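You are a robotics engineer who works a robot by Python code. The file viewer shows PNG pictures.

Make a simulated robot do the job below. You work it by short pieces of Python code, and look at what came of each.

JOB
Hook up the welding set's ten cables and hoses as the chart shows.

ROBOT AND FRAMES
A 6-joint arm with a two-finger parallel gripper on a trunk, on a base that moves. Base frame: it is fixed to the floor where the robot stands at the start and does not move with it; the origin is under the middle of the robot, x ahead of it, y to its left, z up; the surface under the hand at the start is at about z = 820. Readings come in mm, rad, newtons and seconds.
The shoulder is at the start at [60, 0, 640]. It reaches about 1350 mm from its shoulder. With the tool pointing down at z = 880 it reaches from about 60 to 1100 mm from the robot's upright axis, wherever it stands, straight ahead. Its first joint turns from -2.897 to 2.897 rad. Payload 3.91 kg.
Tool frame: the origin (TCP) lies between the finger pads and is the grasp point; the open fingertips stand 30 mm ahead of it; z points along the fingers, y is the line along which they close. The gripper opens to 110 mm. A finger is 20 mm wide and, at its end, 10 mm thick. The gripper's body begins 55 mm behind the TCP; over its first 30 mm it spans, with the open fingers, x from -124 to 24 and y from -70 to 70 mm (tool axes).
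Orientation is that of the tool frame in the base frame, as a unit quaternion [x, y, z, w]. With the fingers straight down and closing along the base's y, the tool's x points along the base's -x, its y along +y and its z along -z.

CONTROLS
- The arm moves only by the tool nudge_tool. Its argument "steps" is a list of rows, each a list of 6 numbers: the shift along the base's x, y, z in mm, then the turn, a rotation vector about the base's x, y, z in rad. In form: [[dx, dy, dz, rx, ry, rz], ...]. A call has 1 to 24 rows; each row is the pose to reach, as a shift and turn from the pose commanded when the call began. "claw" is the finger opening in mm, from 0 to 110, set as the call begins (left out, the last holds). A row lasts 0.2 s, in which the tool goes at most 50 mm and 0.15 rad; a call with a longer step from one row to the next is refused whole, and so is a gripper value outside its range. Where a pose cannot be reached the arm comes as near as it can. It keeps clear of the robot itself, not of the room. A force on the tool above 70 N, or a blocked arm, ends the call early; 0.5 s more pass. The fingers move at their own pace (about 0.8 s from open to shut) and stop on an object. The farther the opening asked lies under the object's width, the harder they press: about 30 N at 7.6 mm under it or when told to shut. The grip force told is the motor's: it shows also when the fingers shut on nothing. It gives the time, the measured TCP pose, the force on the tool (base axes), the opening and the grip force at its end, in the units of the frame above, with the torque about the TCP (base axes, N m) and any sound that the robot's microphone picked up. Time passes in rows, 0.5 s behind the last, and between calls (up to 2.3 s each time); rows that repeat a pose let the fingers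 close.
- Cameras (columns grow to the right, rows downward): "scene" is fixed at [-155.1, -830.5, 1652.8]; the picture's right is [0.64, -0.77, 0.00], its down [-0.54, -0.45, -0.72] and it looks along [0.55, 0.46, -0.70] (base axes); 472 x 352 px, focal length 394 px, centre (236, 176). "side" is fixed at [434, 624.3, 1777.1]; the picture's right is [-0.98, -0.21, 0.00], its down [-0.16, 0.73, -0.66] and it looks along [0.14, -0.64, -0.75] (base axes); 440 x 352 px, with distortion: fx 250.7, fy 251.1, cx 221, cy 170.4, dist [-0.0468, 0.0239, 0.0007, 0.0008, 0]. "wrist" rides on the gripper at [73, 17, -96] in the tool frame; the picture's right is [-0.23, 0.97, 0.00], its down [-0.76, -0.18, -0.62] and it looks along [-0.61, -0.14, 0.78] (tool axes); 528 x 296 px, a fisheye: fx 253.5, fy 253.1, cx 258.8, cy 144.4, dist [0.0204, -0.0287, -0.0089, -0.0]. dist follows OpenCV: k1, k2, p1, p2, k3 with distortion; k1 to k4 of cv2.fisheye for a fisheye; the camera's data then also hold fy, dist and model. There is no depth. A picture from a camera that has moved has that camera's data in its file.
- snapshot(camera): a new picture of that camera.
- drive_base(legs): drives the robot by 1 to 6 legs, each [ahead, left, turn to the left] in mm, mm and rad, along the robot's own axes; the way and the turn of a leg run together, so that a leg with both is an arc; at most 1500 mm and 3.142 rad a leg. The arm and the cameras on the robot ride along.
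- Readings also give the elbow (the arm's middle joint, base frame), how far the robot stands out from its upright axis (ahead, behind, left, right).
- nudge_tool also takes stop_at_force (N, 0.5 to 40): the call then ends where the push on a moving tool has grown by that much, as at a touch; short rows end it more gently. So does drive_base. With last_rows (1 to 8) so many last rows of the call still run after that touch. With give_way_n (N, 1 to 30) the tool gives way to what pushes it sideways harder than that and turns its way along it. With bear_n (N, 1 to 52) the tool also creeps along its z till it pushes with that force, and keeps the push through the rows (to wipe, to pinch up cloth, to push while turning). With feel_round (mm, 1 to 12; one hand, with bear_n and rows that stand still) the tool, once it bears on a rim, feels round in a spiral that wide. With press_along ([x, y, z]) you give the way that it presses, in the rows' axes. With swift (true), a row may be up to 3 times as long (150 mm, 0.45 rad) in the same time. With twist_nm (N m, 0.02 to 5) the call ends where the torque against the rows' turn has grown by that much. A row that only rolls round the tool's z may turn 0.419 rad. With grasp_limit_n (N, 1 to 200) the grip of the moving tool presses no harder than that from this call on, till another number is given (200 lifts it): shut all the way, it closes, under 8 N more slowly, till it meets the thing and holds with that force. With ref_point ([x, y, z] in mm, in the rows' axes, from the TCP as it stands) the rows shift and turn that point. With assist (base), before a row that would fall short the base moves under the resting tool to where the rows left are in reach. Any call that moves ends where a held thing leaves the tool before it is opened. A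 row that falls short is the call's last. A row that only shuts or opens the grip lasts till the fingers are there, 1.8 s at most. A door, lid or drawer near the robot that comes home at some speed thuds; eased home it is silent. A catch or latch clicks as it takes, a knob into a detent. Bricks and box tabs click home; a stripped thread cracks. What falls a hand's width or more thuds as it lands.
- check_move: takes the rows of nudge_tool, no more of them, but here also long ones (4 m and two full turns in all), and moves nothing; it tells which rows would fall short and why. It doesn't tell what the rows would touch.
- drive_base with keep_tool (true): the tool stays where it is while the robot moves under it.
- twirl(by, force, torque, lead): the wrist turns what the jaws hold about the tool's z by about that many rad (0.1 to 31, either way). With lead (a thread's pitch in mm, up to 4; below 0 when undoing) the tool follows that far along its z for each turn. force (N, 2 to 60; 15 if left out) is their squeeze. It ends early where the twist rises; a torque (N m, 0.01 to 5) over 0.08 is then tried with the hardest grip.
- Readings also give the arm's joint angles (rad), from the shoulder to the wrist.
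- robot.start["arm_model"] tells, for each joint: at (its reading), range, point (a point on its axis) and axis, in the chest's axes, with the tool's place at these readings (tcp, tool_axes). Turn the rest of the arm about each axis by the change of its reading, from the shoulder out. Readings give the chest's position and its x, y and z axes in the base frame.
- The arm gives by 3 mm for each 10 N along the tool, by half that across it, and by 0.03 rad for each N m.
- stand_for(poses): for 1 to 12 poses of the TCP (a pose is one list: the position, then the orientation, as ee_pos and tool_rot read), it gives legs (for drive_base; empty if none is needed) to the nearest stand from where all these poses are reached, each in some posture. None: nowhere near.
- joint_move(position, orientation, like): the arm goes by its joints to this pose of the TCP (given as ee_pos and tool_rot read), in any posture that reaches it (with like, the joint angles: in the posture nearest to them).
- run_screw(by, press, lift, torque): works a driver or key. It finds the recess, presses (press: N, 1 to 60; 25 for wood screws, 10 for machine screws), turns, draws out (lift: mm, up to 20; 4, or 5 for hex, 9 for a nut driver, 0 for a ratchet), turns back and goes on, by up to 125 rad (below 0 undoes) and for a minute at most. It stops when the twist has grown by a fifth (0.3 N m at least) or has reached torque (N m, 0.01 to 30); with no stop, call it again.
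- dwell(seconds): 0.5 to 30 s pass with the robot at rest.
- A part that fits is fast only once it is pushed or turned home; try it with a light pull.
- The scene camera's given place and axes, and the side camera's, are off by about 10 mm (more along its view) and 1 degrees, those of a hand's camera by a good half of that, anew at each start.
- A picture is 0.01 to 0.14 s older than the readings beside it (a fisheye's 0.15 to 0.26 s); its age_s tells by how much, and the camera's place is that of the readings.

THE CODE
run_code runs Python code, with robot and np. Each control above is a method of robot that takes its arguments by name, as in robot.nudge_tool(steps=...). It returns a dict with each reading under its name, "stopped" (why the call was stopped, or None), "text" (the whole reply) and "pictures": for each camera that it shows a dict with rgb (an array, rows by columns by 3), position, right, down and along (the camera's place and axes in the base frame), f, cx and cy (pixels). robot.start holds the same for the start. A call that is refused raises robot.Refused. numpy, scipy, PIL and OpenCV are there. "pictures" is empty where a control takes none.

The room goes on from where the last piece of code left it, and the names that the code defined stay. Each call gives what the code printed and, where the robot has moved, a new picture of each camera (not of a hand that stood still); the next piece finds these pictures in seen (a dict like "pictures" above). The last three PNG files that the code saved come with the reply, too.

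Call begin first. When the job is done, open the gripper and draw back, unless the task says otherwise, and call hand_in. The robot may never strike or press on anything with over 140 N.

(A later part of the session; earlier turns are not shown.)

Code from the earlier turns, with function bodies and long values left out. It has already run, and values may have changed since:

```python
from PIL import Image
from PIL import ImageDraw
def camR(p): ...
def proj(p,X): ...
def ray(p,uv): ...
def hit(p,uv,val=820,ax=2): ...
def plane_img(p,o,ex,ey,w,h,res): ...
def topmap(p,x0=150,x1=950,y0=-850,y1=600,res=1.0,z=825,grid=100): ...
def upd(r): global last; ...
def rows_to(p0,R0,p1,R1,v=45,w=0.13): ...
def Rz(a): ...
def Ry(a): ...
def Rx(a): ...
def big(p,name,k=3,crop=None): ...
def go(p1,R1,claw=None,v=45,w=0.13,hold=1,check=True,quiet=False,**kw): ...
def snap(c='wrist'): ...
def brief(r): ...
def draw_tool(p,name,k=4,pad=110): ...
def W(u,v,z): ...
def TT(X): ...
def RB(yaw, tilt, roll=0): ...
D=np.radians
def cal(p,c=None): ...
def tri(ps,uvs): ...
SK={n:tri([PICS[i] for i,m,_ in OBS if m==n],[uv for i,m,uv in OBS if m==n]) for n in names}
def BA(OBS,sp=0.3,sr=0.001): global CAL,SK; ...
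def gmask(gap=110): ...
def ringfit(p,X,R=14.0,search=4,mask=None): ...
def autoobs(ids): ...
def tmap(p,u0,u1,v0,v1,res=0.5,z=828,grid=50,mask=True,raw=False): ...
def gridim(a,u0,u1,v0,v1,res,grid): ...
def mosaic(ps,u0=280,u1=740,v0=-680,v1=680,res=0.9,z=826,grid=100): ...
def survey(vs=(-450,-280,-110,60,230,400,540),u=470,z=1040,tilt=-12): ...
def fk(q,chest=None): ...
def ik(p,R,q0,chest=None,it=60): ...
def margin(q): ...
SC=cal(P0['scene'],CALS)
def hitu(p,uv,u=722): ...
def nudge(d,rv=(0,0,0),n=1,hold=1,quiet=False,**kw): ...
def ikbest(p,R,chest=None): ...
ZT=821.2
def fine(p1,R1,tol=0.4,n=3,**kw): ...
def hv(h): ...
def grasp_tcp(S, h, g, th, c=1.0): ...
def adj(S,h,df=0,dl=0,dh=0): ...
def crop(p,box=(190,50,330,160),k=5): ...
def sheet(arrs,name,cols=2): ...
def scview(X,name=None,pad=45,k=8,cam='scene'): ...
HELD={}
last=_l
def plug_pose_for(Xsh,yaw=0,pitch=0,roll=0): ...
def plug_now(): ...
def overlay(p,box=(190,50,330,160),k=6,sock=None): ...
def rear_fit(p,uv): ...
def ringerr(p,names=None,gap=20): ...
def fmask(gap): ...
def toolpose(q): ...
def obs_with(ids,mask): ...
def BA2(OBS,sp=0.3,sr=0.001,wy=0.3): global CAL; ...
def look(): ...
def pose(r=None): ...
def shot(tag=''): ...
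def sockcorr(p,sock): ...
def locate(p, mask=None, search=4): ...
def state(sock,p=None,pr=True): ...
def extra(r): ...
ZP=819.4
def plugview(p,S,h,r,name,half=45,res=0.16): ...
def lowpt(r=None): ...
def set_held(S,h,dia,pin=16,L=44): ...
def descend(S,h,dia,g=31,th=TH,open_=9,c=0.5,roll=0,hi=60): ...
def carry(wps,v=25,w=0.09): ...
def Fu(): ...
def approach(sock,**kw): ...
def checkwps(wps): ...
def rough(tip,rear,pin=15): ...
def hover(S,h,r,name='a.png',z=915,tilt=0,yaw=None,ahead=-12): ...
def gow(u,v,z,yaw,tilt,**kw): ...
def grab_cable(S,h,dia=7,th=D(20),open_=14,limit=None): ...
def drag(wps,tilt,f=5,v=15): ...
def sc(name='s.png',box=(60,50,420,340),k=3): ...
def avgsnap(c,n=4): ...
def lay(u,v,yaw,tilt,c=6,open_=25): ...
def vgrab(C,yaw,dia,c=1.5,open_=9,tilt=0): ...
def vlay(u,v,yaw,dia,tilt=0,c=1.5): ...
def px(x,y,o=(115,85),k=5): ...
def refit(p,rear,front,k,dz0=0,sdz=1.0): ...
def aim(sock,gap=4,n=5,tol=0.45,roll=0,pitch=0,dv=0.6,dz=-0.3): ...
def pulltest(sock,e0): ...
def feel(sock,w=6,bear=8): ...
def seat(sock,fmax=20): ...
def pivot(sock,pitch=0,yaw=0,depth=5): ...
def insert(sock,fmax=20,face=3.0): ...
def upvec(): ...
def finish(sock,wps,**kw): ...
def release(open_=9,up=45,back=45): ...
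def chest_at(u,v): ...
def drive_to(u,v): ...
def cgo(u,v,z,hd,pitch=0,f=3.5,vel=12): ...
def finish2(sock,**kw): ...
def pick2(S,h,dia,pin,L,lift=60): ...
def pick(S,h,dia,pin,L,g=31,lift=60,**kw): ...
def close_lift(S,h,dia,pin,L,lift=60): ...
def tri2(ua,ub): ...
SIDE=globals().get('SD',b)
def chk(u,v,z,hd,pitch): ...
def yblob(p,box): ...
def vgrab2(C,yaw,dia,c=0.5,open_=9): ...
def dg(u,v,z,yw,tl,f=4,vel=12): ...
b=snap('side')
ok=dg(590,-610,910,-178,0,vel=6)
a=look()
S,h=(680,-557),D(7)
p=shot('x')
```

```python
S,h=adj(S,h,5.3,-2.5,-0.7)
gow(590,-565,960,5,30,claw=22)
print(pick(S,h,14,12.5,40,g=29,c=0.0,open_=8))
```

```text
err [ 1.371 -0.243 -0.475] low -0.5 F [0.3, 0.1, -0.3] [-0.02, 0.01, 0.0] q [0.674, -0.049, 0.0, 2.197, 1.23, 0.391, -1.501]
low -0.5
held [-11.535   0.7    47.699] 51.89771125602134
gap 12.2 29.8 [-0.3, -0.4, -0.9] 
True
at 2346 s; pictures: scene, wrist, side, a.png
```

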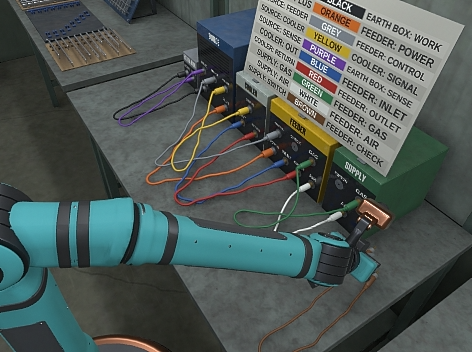

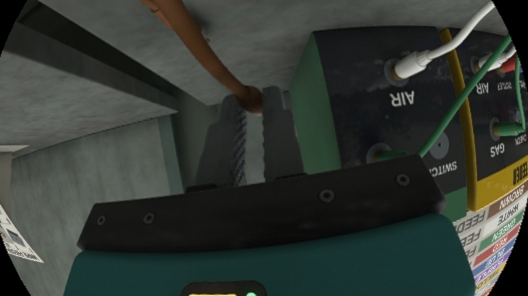

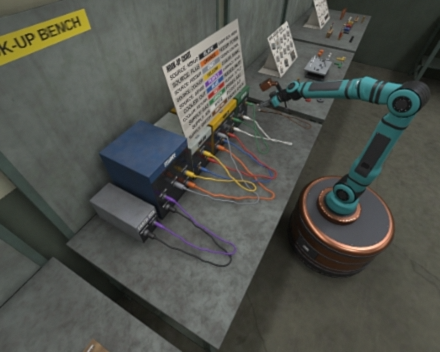

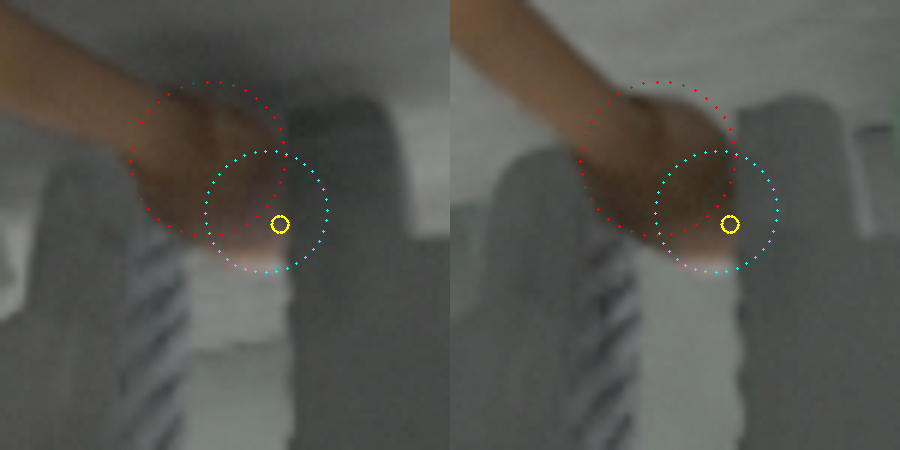

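```python
ok=carry([(630,-555,960,5),(560,-500,1030,10),(560,-350,1040,15),(600,-211,1000,8),(655,-211,958,0)],v=18)
if ok:
    o=approach('F_CHECK',dz=0); o.save('b.png')
sc('s.png',(190,120,440,352),3)
```

```text
tip du -3.5 dv -0.24 dz 0.07 | gap 16.0 | yaw -0.1 pitch -0.1 | n 6 | F [-0.   0.1 -0.1] M [ 0.   -0.01 -0.01] grip 12.2
at 2367 s; pictures: scene, wrist, side, b.png, s.png
```

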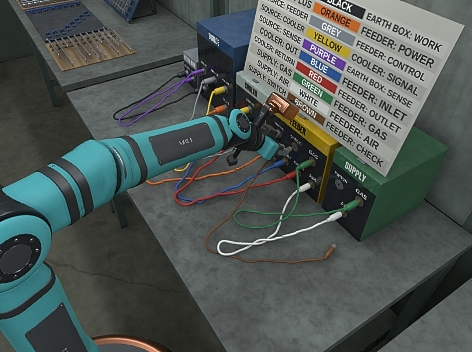

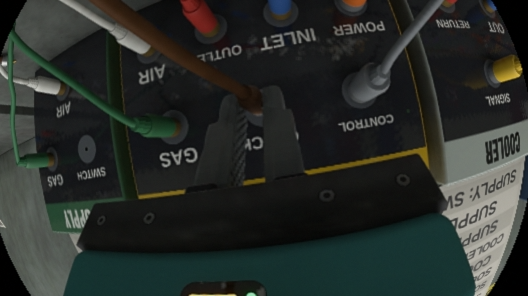

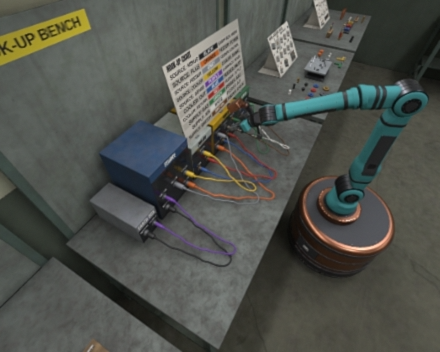

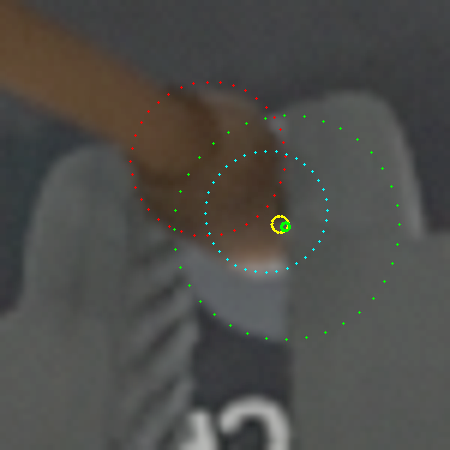

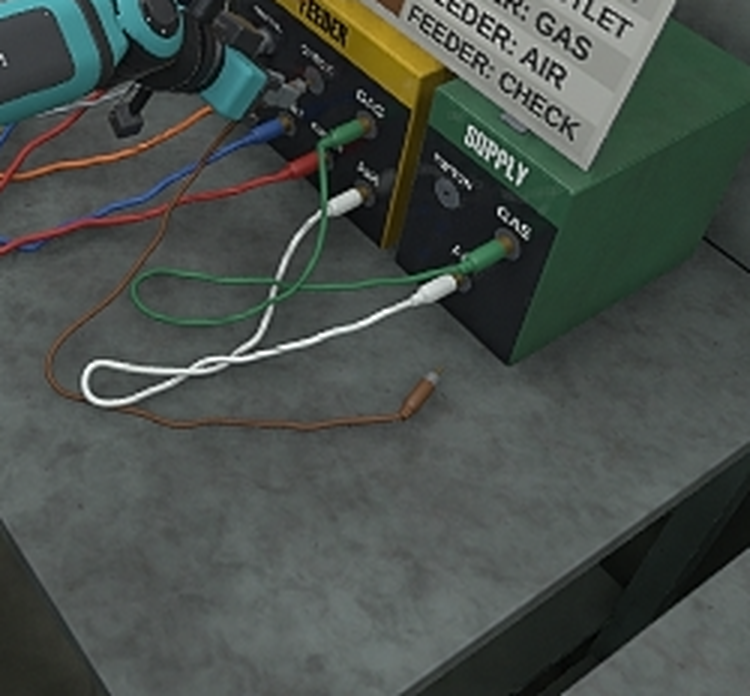

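```python
HELD['sh']+=upvec()*0.4
aim('F_CHECK',dz=0,dv=0.7)
ok=insert('F_CHECK',face=2.0); print(ok)
if ok: release()
big(look(),'a.png',2)
```

```text
tip du -4.5 dv 0.28 dz -0.14 | gap 17.0 | yaw -0.1 pitch 0.0 | n 5 | F [-0.1 -0.3 -0.4] M [ 0.02 -0.04  0.03] grip 12.2 
  tip du 4.2 dv 0.55 dz 0.23 | gap 8.3 | yaw 0.1 pitch -0.0 | n 5 | F [-3.6  1.7 -0. ] M [-0.01  0.05  0.11] grip 12.2 
  tip du 6.2 dv 0.50 dz 0.27 | gap 6.3 | yaw -0.1 pitch -0.2 | n 5 | F [-9.8  0.3  0.2] M [-0.03  0.15  0.03] grip 12.2 
  tip du 7.0 dv 0.60 dz 0.25 | gap 5.5 | yaw -0.1 pitch -0.4 | n 5 | F [-12.8  -0.    0.5] M [0.01 0.23 0.03] grip 12.2 
  tip du 9.6 dv 0.58 dz 0.22 | gap 2.9 | yaw -0.1 pitch -0.3 | n 4 | F [-10.2   0.    1.3] M [0.02 0.16 0.06] grip 12.2 heard: snap
  tip du 10.7 dv 0.61 dz 0.19 | gap 1.8 | yaw -0.1 pitch -0.3 | n 5 | F [-10.    0.2   0.8] M [0.03 0.18 0.03] grip 12.2 
  tip du 11.1 dv 0.61 dz 0.17 | gap 1.4 | yaw -0.1 pitch -0.4 | n 4 | F [-13.5   0.3   0.3] M [-0.02  0.19 -0.02] grip 12.2 
  tip du 11.0 dv 0.62 dz 0.20 | gap 1.5 | yaw 0.1 pitch 0.3 | n 5 | F [4.9 1.1 0.7] M [ 0.01 -0.14  0.07] grip 12.2 
SEATED F_CHECK pull 4.9 moved -0.05
True
released after push -4.7  [0.5, 0.2, 1.3]
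at 2389 s; pictures: scene, wrist, side, a.png
```

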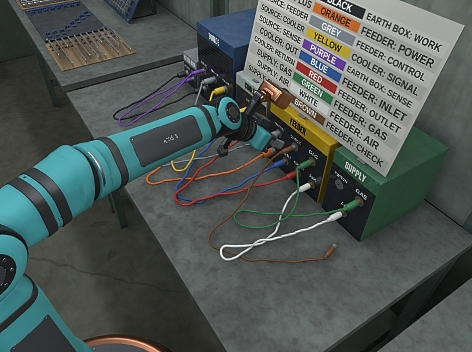

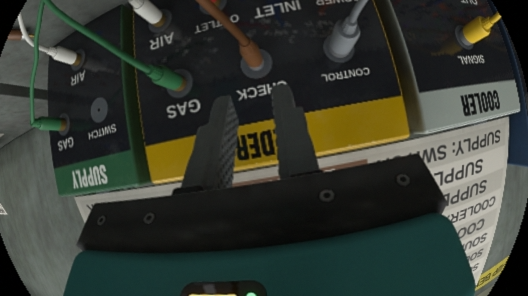

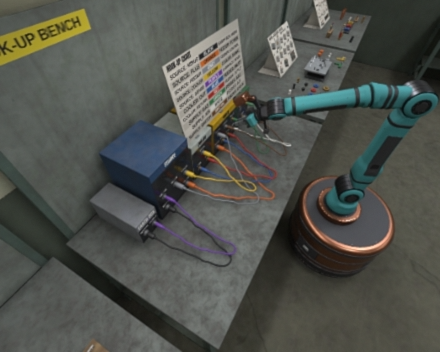

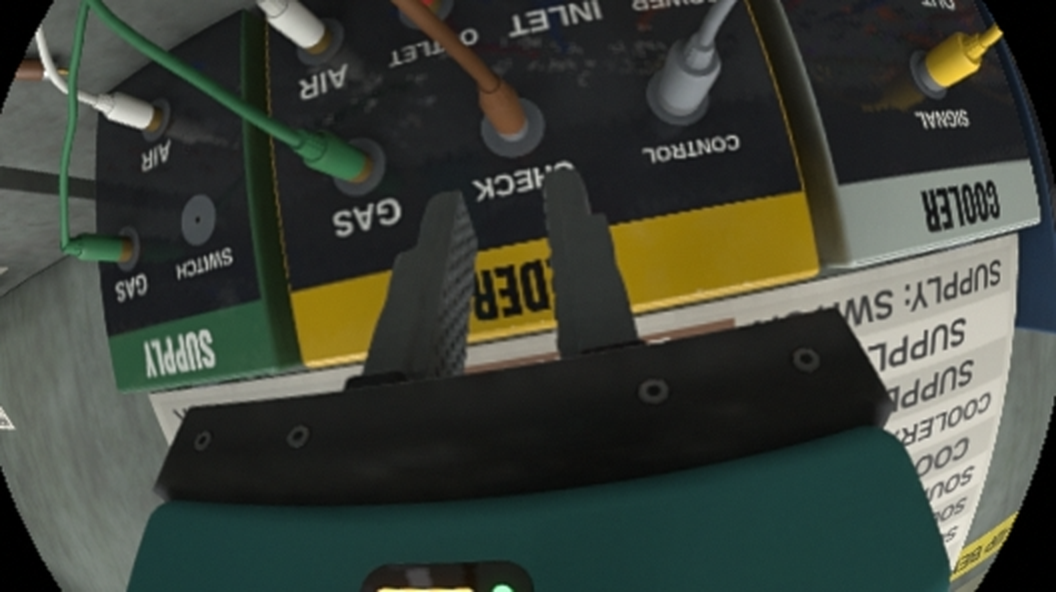

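```python
gow(500,-230,1080,0,20)
ps=survey(vs=(-330,-480),u=480,z=1050)
ps+=survey(vs=(-400,),u=400,z=1030,tilt=0)
gow(530,-490,1000,0,0); p=shot('x'); ps.append(p)
mosaic(ps,280,740,-680,-150,0.6,grid=50).save('b.png')
tmap(p,480,720,-580,-340,0.3,z=ZP+7,grid=20).save('a.png')
```

```text
at 2398 s; pictures: scene, wrist, side, b.png, a.png
```

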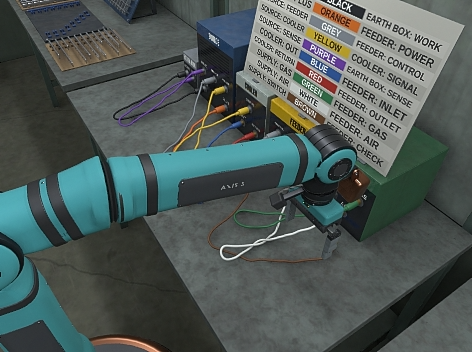

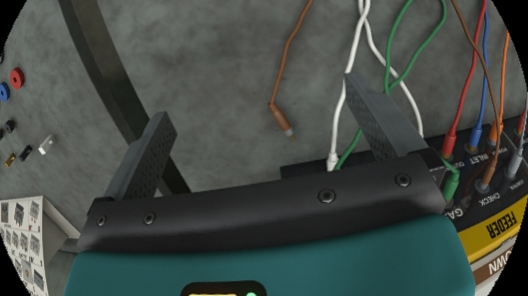

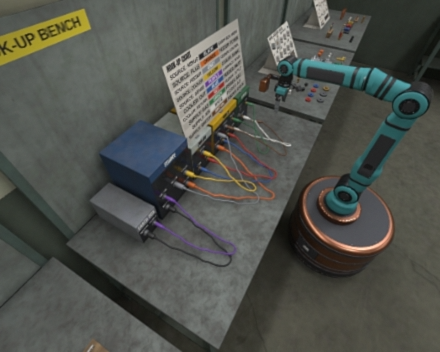

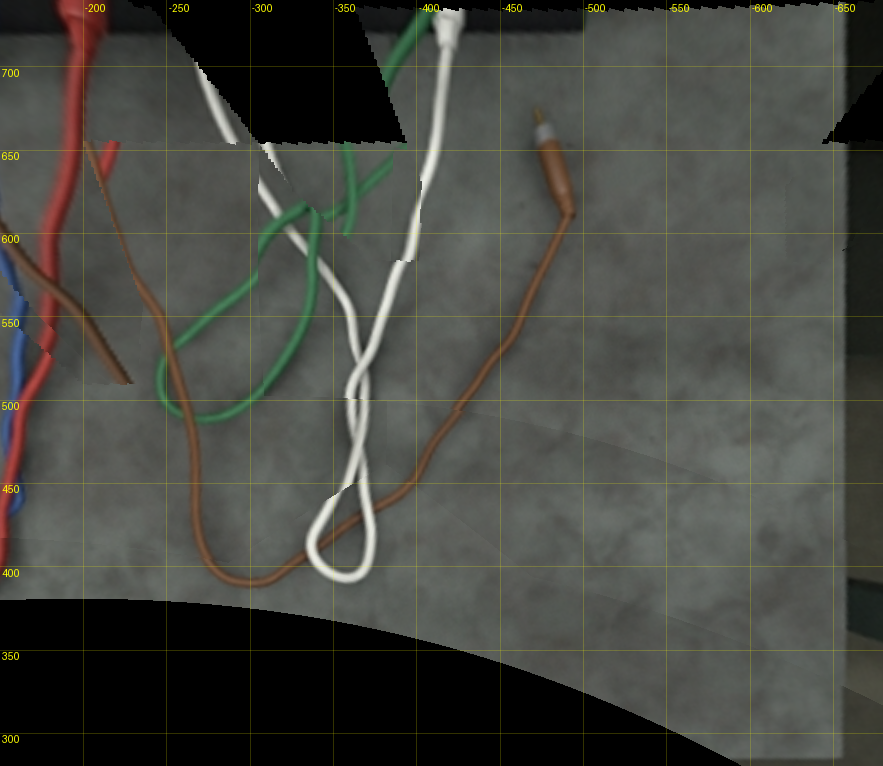

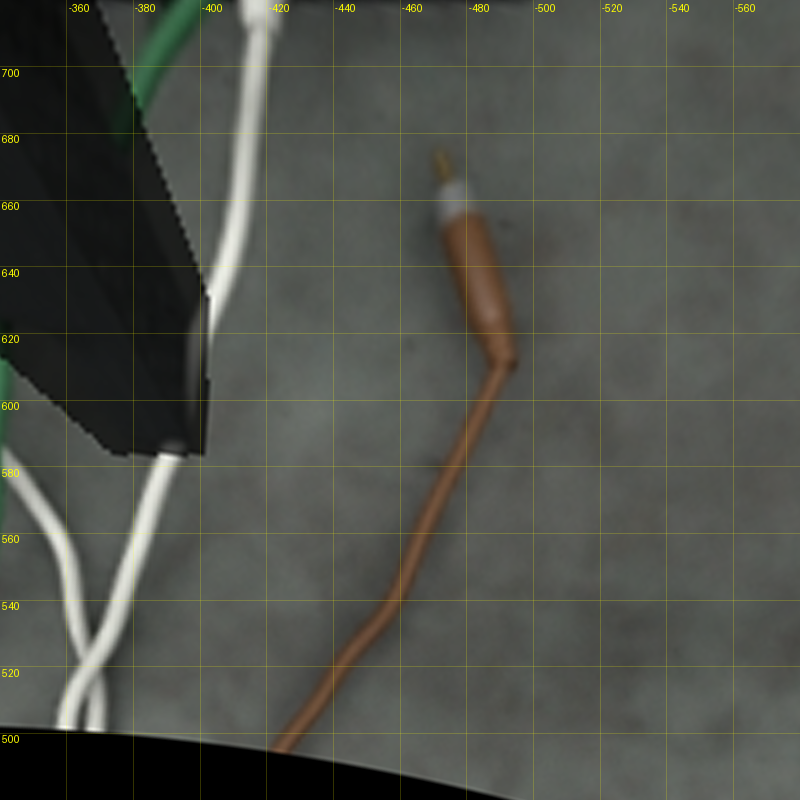

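```python
gow(500,-450,980,-38,0,claw=20)
r=vgrab2((518,-440),-38,5.5,c=0.4,open_=14)
if r and 2<r['finger_gap']<8:
    z=pose()[0][2]+3
    nudge([0,0,3],n=2,quiet=True)
    print(drag([(480,-450,z,-36),(430,-465,z,-32)],0,f=5,v=6))
    nudge([0,0,-3],n=2,quiet=True); nudge([0,0,0],hold=4,claw=18,quiet=True); nudge([0,0,70],n=5,quiet=True)
gow(480,-490,980,0,0,claw=110); p=shot('x')
tmap(p,420,680,-620,-360,0.3,z=ZP+7,grid=20).save('a.png'); sc('s.png',(170,120,420,352),3)
```

```text
err [-0.   1.6 19.9]
low 1.4 [-1.2  0.5  1.1]
gap 4.5 30.3 [-0.5, -0.5, 0.1]
(480, -450, np.float64(855.497695954675)) [-0.005  1.36   0.5  ] 4.5 
(430, -465, np.float64(855.497695954675)) [-0.722  0.299  0.4  ] 4.5 
True
at 2418 s; pictures: scene, wrist, side, a.png, s.png
```

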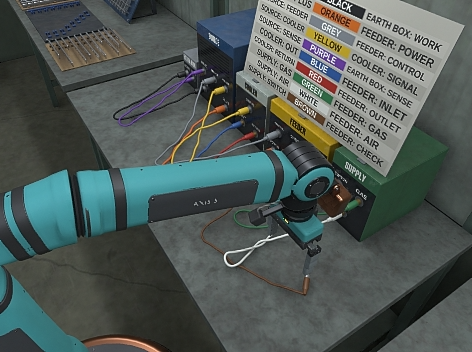

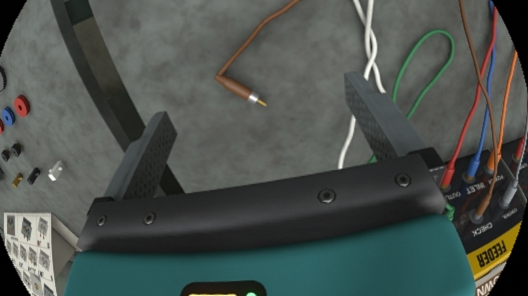

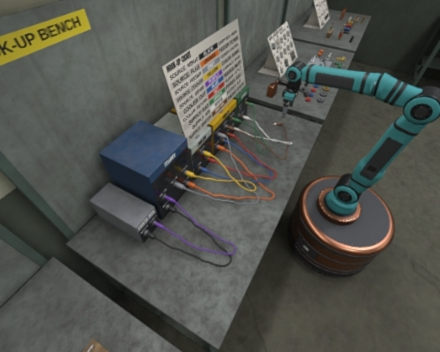

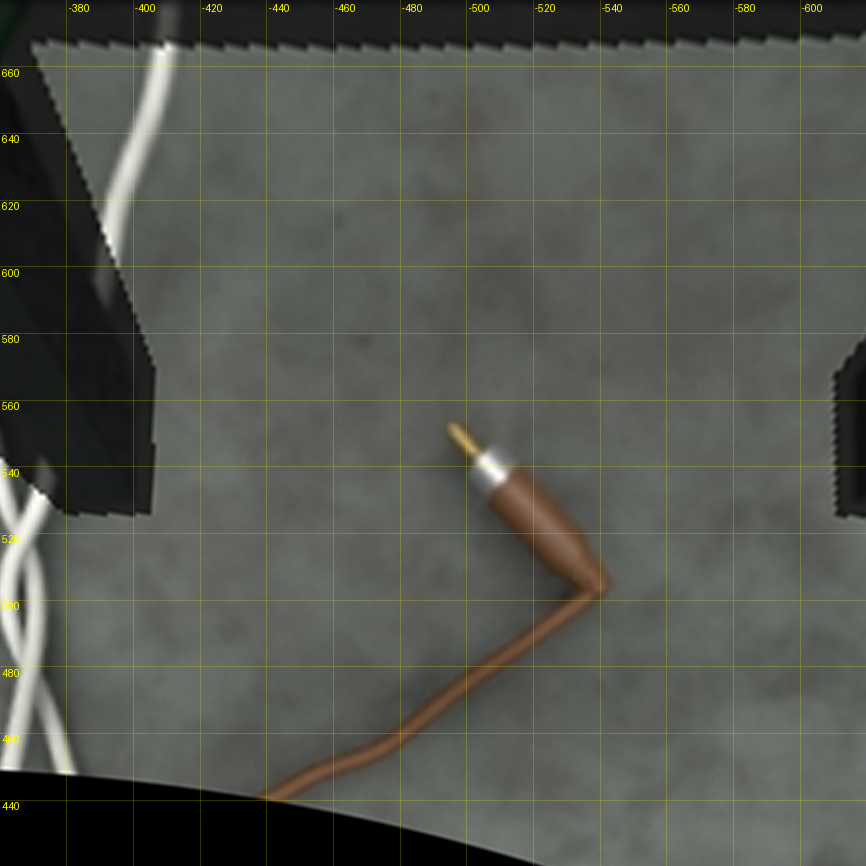

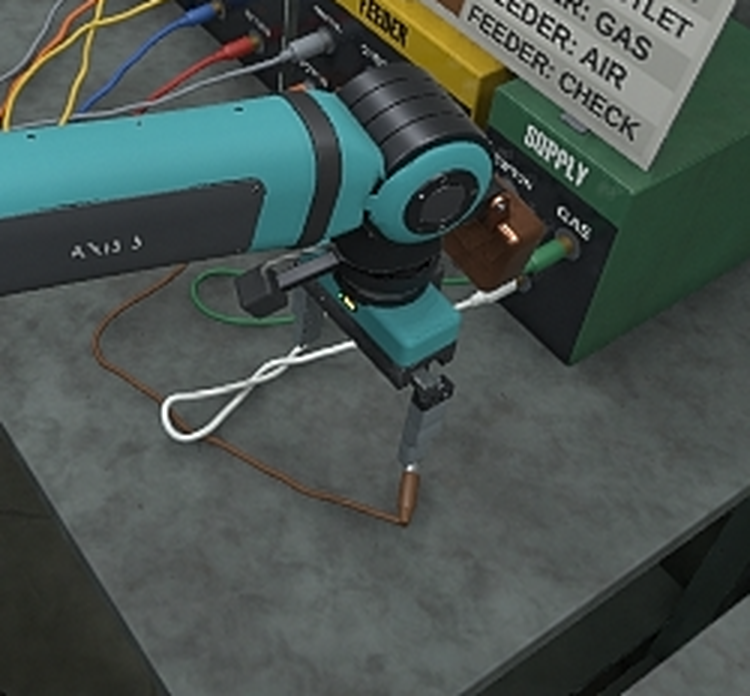

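```python
S,h=(542,-505),D(45)
hover(S,h,7,'a.png',z=920)
```

```text
at 2421 s; pictures: scene, wrist, side, a.png
```

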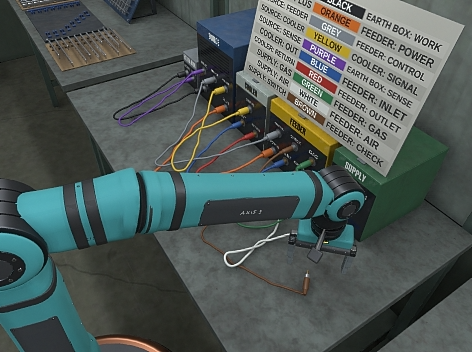

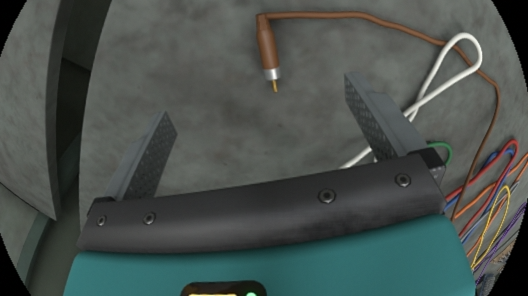

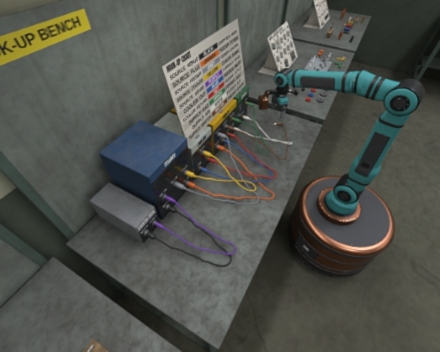

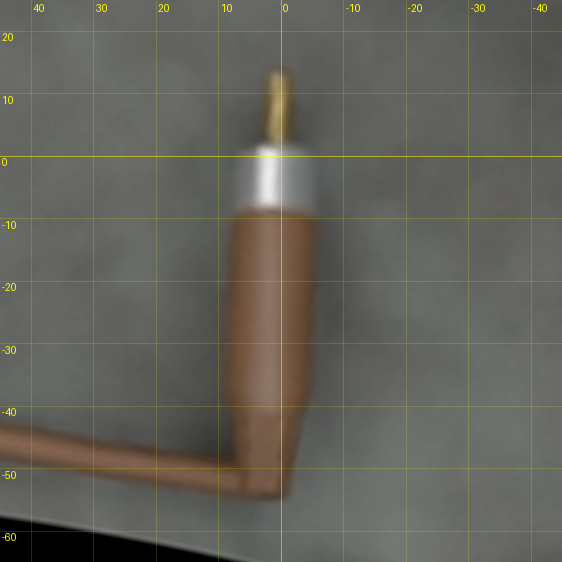

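```python
S,h=adj(S,h,-0.3,0.7,-2)
print(pick(S,h,14,12.5,40,g=28,c=0.0,open_=8,lift=40))
```

```text
err [-0.123  1.43   0.038] low -0.0 F [0.5, 0.7, -0.3] [-0.02, -0.01, -0.02] q [0.876, -0.134, 0.0, 2.281, 1.077, 1.049, -1.918]
low -0.0
held [-12.36    0.7    49.562] 52.03645090917333
gap 12.2 29.9 [0.1, 0.8, 0.6] 
True
at 2432 s; pictures: scene, wrist, side, a.png
```

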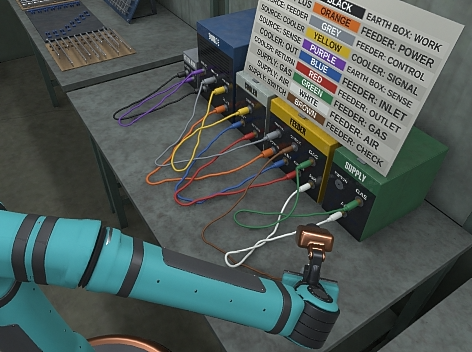

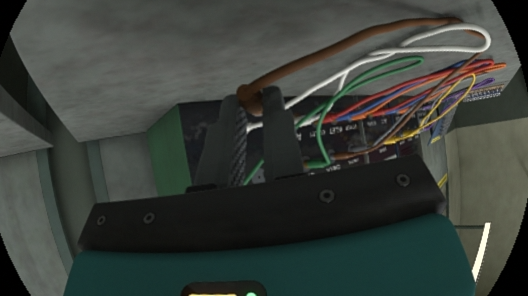

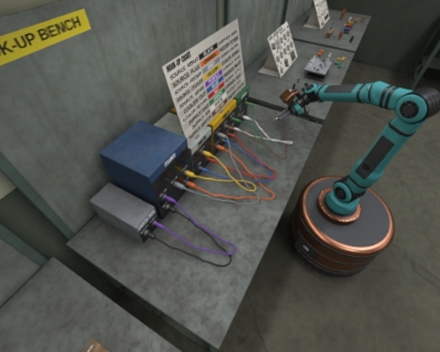

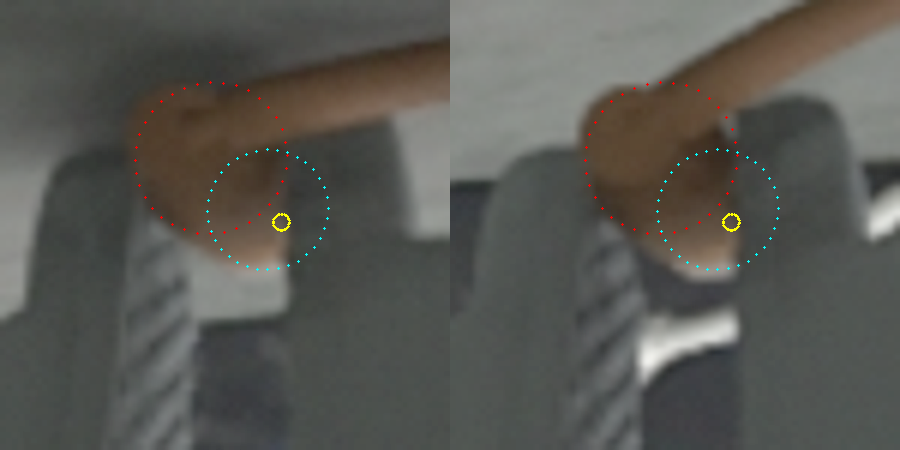

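```python
HELD['sh']+=upvec()*1.0
ok=cgo(440,-500,875,43,0,vel=8) and cgo(415,-460,940,40,0,vel=8) and cgo(430,-420,1030,30,0,vel=8)
sc('s.png',(170,120,420,352),3); big(snap('side'),'b.png',6,(200,90,340,220))
```

```text
(440, -500, 875) [-0.   0.7 -0.2] 12.2 
(415, -460, 940) [ 0.2  0.3 -0.9] 12.2 
(430, -420, 1030) [ 0.5  0.1 -0.5] 12.2
at 2446 s; pictures: scene, wrist, side, s.png, b.png
```

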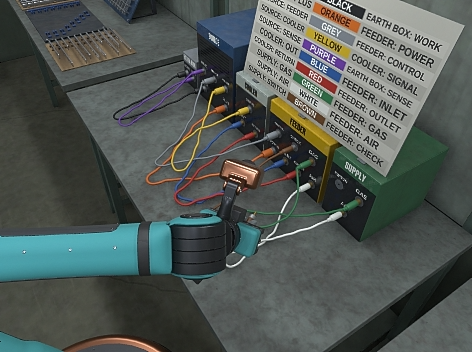

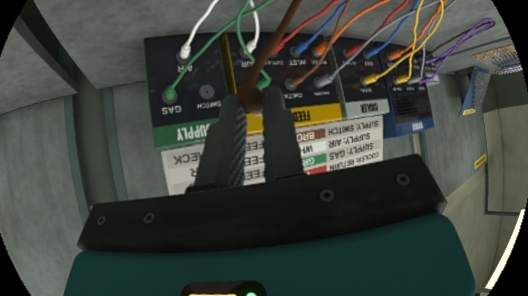

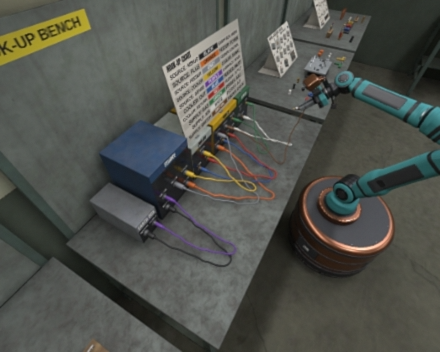

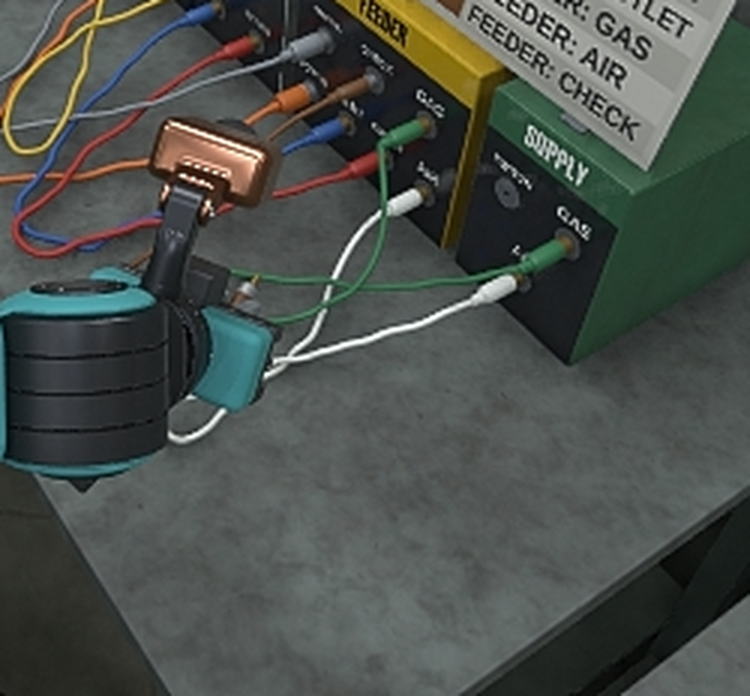

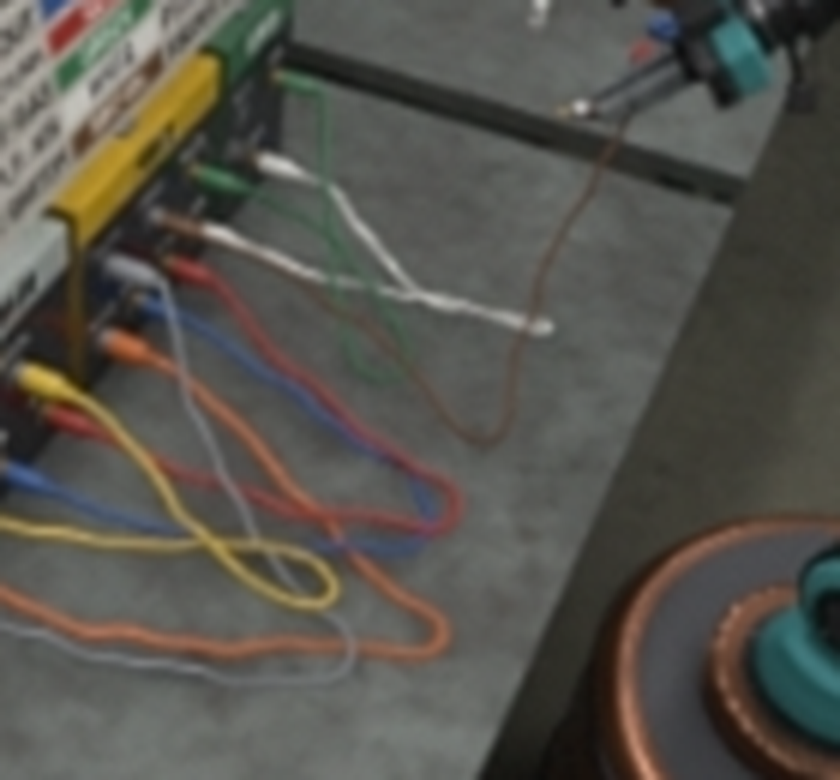

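```python
ok=carry([(520,-400,1010,15),(610,-391,985,0),(660,-391,958,0)],v=15)
if ok:
    o=approach('S_SWITCH',dz=0,dv=0.7); o.save('b.png')
sc('s.png',(170,120,420,352),3)
```

```text
tip du -3.9 dv 0.48 dz 0.03 | gap 16.4 | yaw 0.3 pitch -0.3 | n 3 | F [-0.2 -0.2 -0.3] M [ 0.03  0.02 -0.01] grip 12.2
at 2456 s; pictures: scene, wrist, side, b.png, s.png
```

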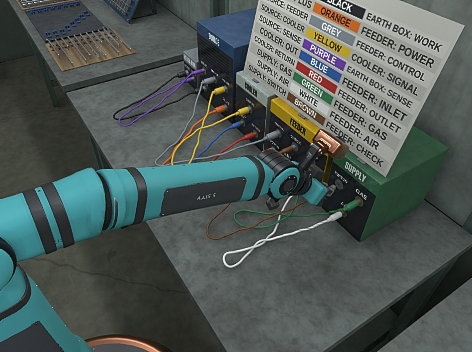

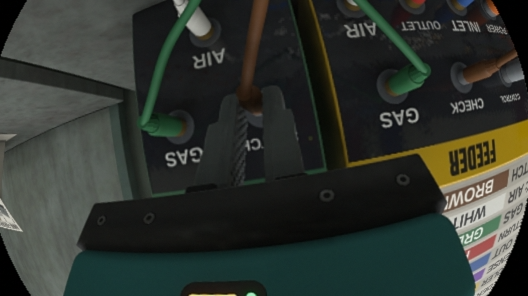

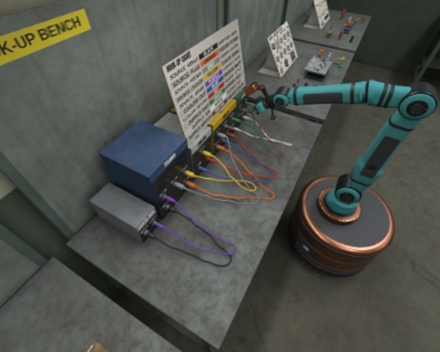

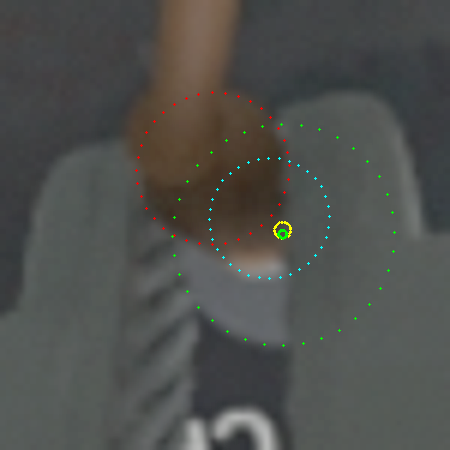

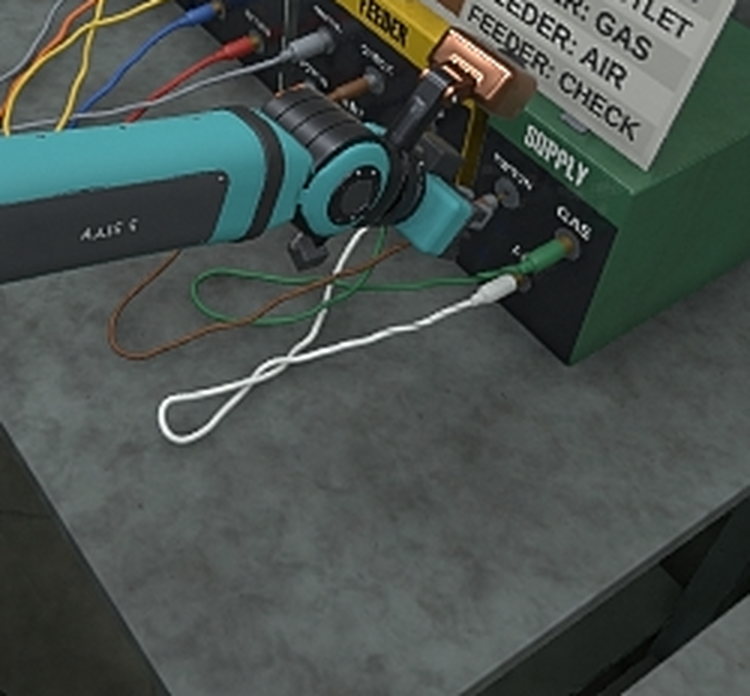

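```python
aim('S_SWITCH',dz=0,dv=0.7)
ok=insert('S_SWITCH',face=2.0); print(ok)
if ok: release()
big(look(),'a.png',2)
```

```text
tip du -4.0 dv 0.55 dz 0.05 | gap 16.5 | yaw 0.3 pitch -0.3 | n 3 | F [-0.2  0.3 -0.3] M [0.01 0.   0.01] grip 12.2 
  tip du 3.4 dv 1.05 dz 0.38 | gap 9.1 | yaw 0.4 pitch -0.4 | n 4 | F [-4.5  0.9  0.1] M [0.01 0.07 0.04] grip 12.2 
  tip du 7.1 dv 1.10 dz 0.44 | gap 5.4 | yaw 0.3 pitch -0.4 | n 4 | F [-7.5  0.7  1.1] M [0.02 0.09 0.04] grip 12.2 
  tip du 10.2 dv 1.08 dz 0.37 | gap 2.3 | yaw 0.2 pitch -0.5 | n 4 | F [-11.4  -0.7   0.6] M [ 0.05  0.14 -0.05] grip 12.2 
  tip du 11.0 dv 1.04 dz 0.37 | gap 1.5 | yaw 0.3 pitch -0.5 | n 4 | F [-9.9  0.7  0.7] M [0.03 0.18 0.03] grip 12.2 
  tip du 12.9 dv 1.00 dz 0.29 | gap -0.4 | yaw 0.3 pitch -0.6 | n 4 | F [-10.3  -0.4   1.2] M [-0.01  0.16 -0.04] grip 12.2 heard: snap
  tip du 12.8 dv 1.05 dz 0.31 | gap -0.3 | yaw 0.4 pitch -0.7 | n 4 | F [-14.    1.    0.4] M [-0.01  0.22  0.06] grip 12.2 
  tip du 12.9 dv 0.98 dz 0.38 | gap -0.4 | yaw 0.5 pitch 0.2 | n 4 | F [4.8 1.6 1.2] M [ 0.05 -0.12  0.06] grip 12.2 
SEATED S_SWITCH pull 4.8 moved 0.07
True
released after push -4.4  [0.4, 0.0, -1.2]
at 2472 s; pictures: scene, wrist, side, a.png
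```

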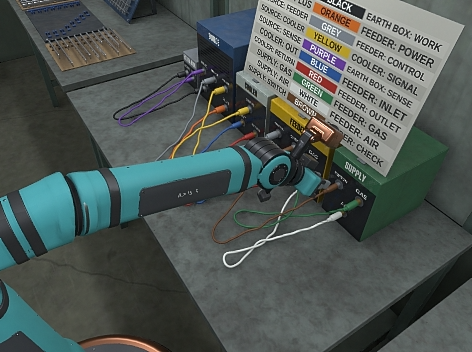

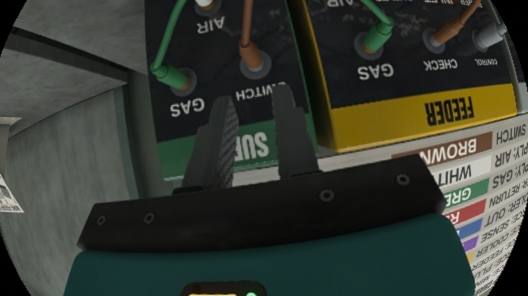

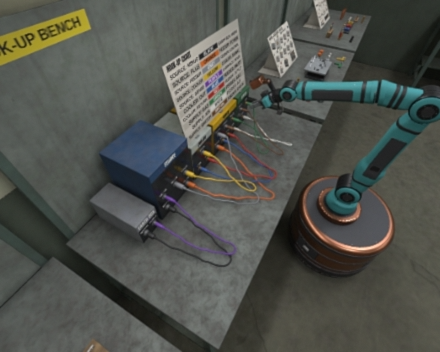

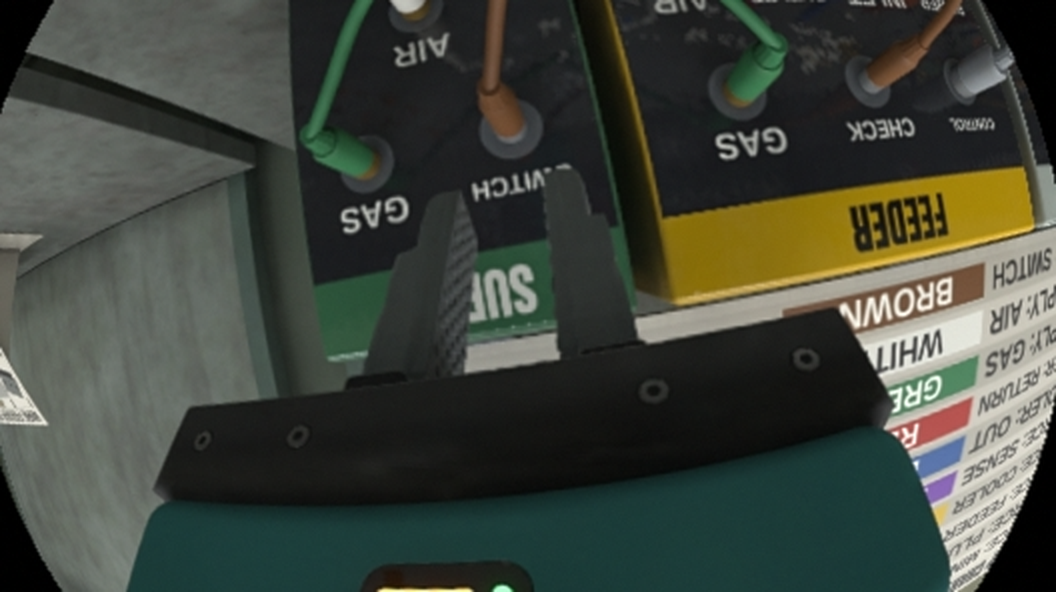

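```python
gow(520,-400,1080,0,10,claw=0)
gow(540,-440,1060,-90,0)
INS={}
def inspect_run(names):
    for k in names:
        s=TT(SK[k]); gow(628,s[1]+15,1020,-90,0,hold=3,v=30)
        INS[k]=look()
def rect(k,res=0.25,ps=None):
    p=(ps or INS)[k]
    try: p2,n,c=locate(p)
    except Exception as e: p2,n=p,-1
    q=cal(p2); X=SK[k]
    a=plane_img(q,X+W(15,25,0),W(0,-1,0),W(-1,0,0),int(50/res),int(90/res),res)
    a=(255*(a/255.)**0.7).astype(np.uint8); im=Image.fromarray(a); d=ImageDraw.Draw(im,'RGBA')
    for kk in range(0,71,10):
        y=(15+kk)/res; d.line([(0,y),(30,y)],fill=(255,255,0,200)); d.line([(170,y),(200,y)],fill=(255,255,0,200)); d.text((2,y),str(kk),fill='yellow')
    d.text((40,2),f'{k} n={n}',fill='white'); return im
order=sorted(SK,key=lambda k:TT(SK[k])[1]); print([(k,round(TT(SK[k])[1])) for k in order])
inspect_run(order[:10])
Image.fromarray(np.vstack([np.hstack([np.array(rect(k)) for k in order[:5]]),np.hstack([np.array(rect(k)) for k in order[5:10]])])).save('a.png')
big(INS['F_AIR'],'b.png',2)
```

```text
[('S_GAS', -461), ('S_AIR', -426), ('S_SWITCH', -391), ('F_AIR', -300), ('F_GAS', -286), ('F_OUTLET', -241), ('F_CHECK', -211), ('F_INLET', -182), ('F_CONTROL', -136), ('F_POWER', -123), ('C_RETURN', -24), ('C_SIGNAL', 13), ('C_OUT', 50), ('PLUS', 158), ('COOLER', 159), ('FEEDER', 234), ('MINUS', 309), ('SENSE', 309), ('E_SENSE', 397), ('E_WORK', 449)]
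Traceback (most recent call last):
  File "code195", line 19, in <module>
    inspect_run(order[:10])
    ~~~~~~~~~~~^^^^^^^^^^^^
  File "code195", line 6, in inspect_run
    s=TT(SK[k]); gow(628,s[1]+15,1020,-90,0,hold=3,v=30)
                 ~~~^^^^^^^^^^^^^^^^^^^^^^^^^^^^^^^^^^^^
TypeError: gow() got multiple values for argument 'v'
at 2478 s; pictures: scene, wrist, side
```

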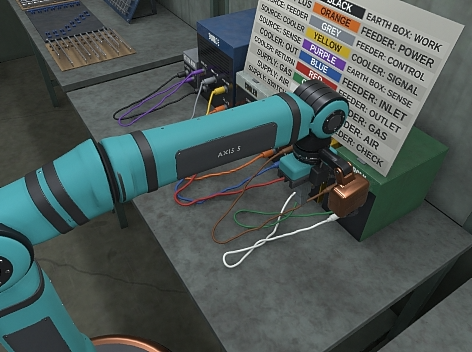

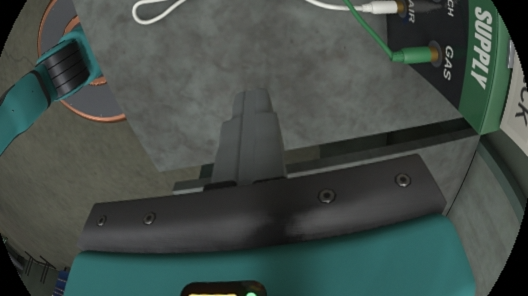

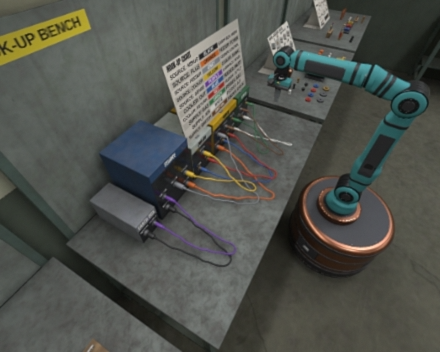

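```python
def inspect_run(names):
    for k in names:
        s=TT(SK[k]); go(W(625,s[1]+15,1020),RB(D(-90),0),hold=3,v=25,quiet=True)
        INS[k]=look()
inspect_run(order[:10])
Image.fromarray(np.vstack([np.hstack([np.array(rect(k)) for k in order[:5]]),np.hstack([np.array(rect(k)) for k in order[5:10]])])).save('a.png')
big(INS['F_AIR'],'b.png',2)
```

```text
at 2490 s; pictures: scene, wrist, side, a.png, b.png
```

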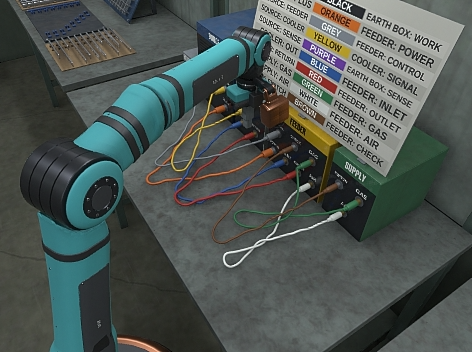

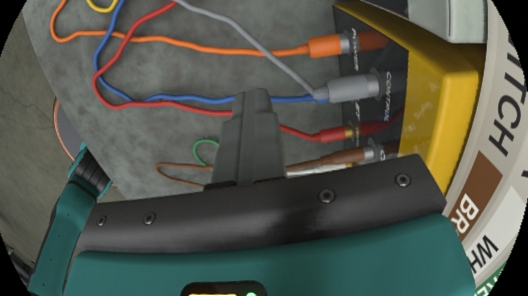

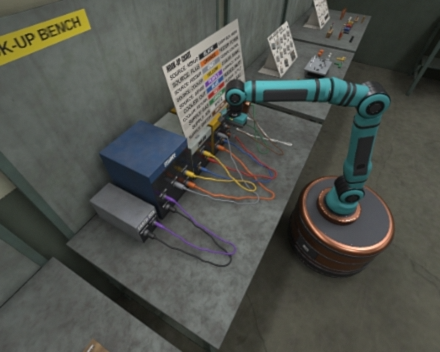

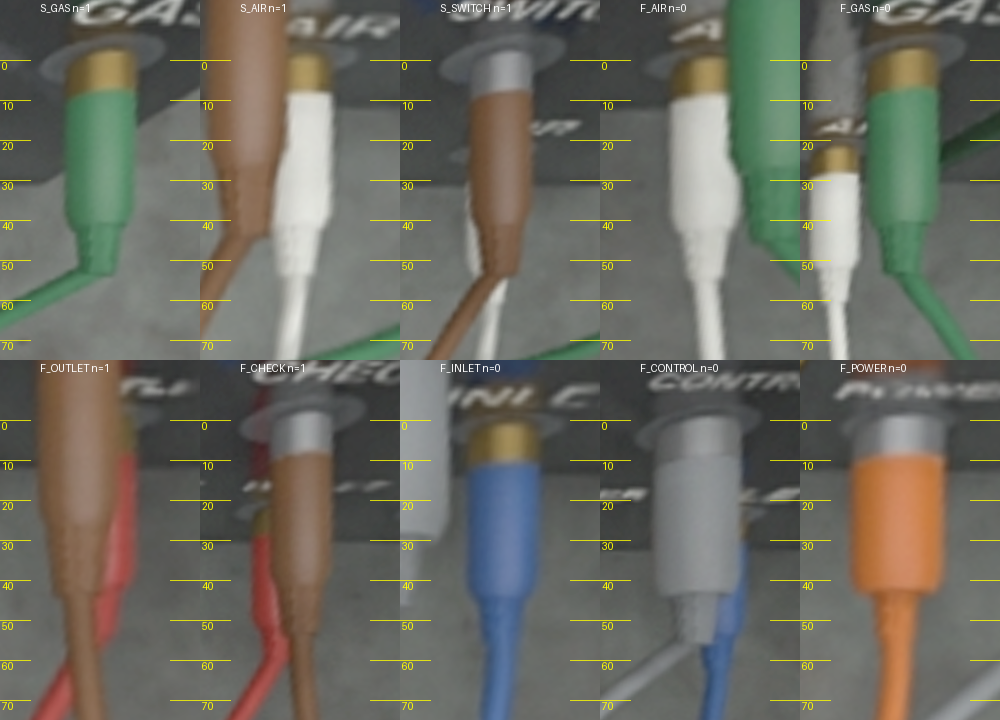

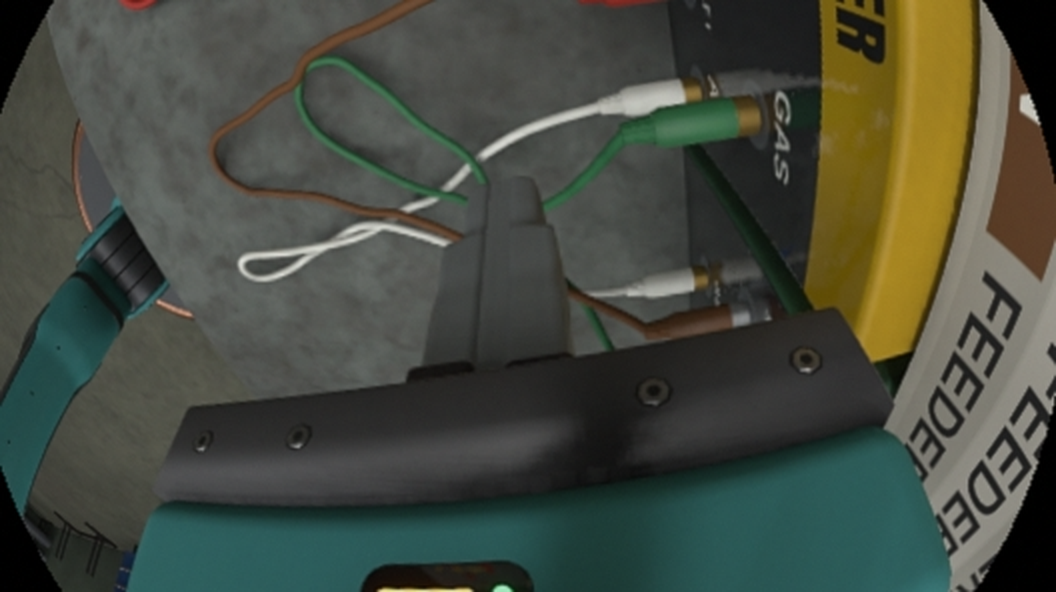

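```python
gow(520,-110,1060,-90,0)
drive_to(-30,130)
inspect_run(order[10:])
Image.fromarray(np.vstack([np.hstack([np.array(rect(k)) for k in order[10:15]]),np.hstack([np.array(rect(k)) for k in order[15:20]])])).save('a.png')
big(INS['MINUS'],'b.png',2)
```

```text
[11.0, 133.0, -0.004] [-29.048 130.254   0.   ] None
at 2511 s; pictures: scene, wrist, side, a.png, b.png
```

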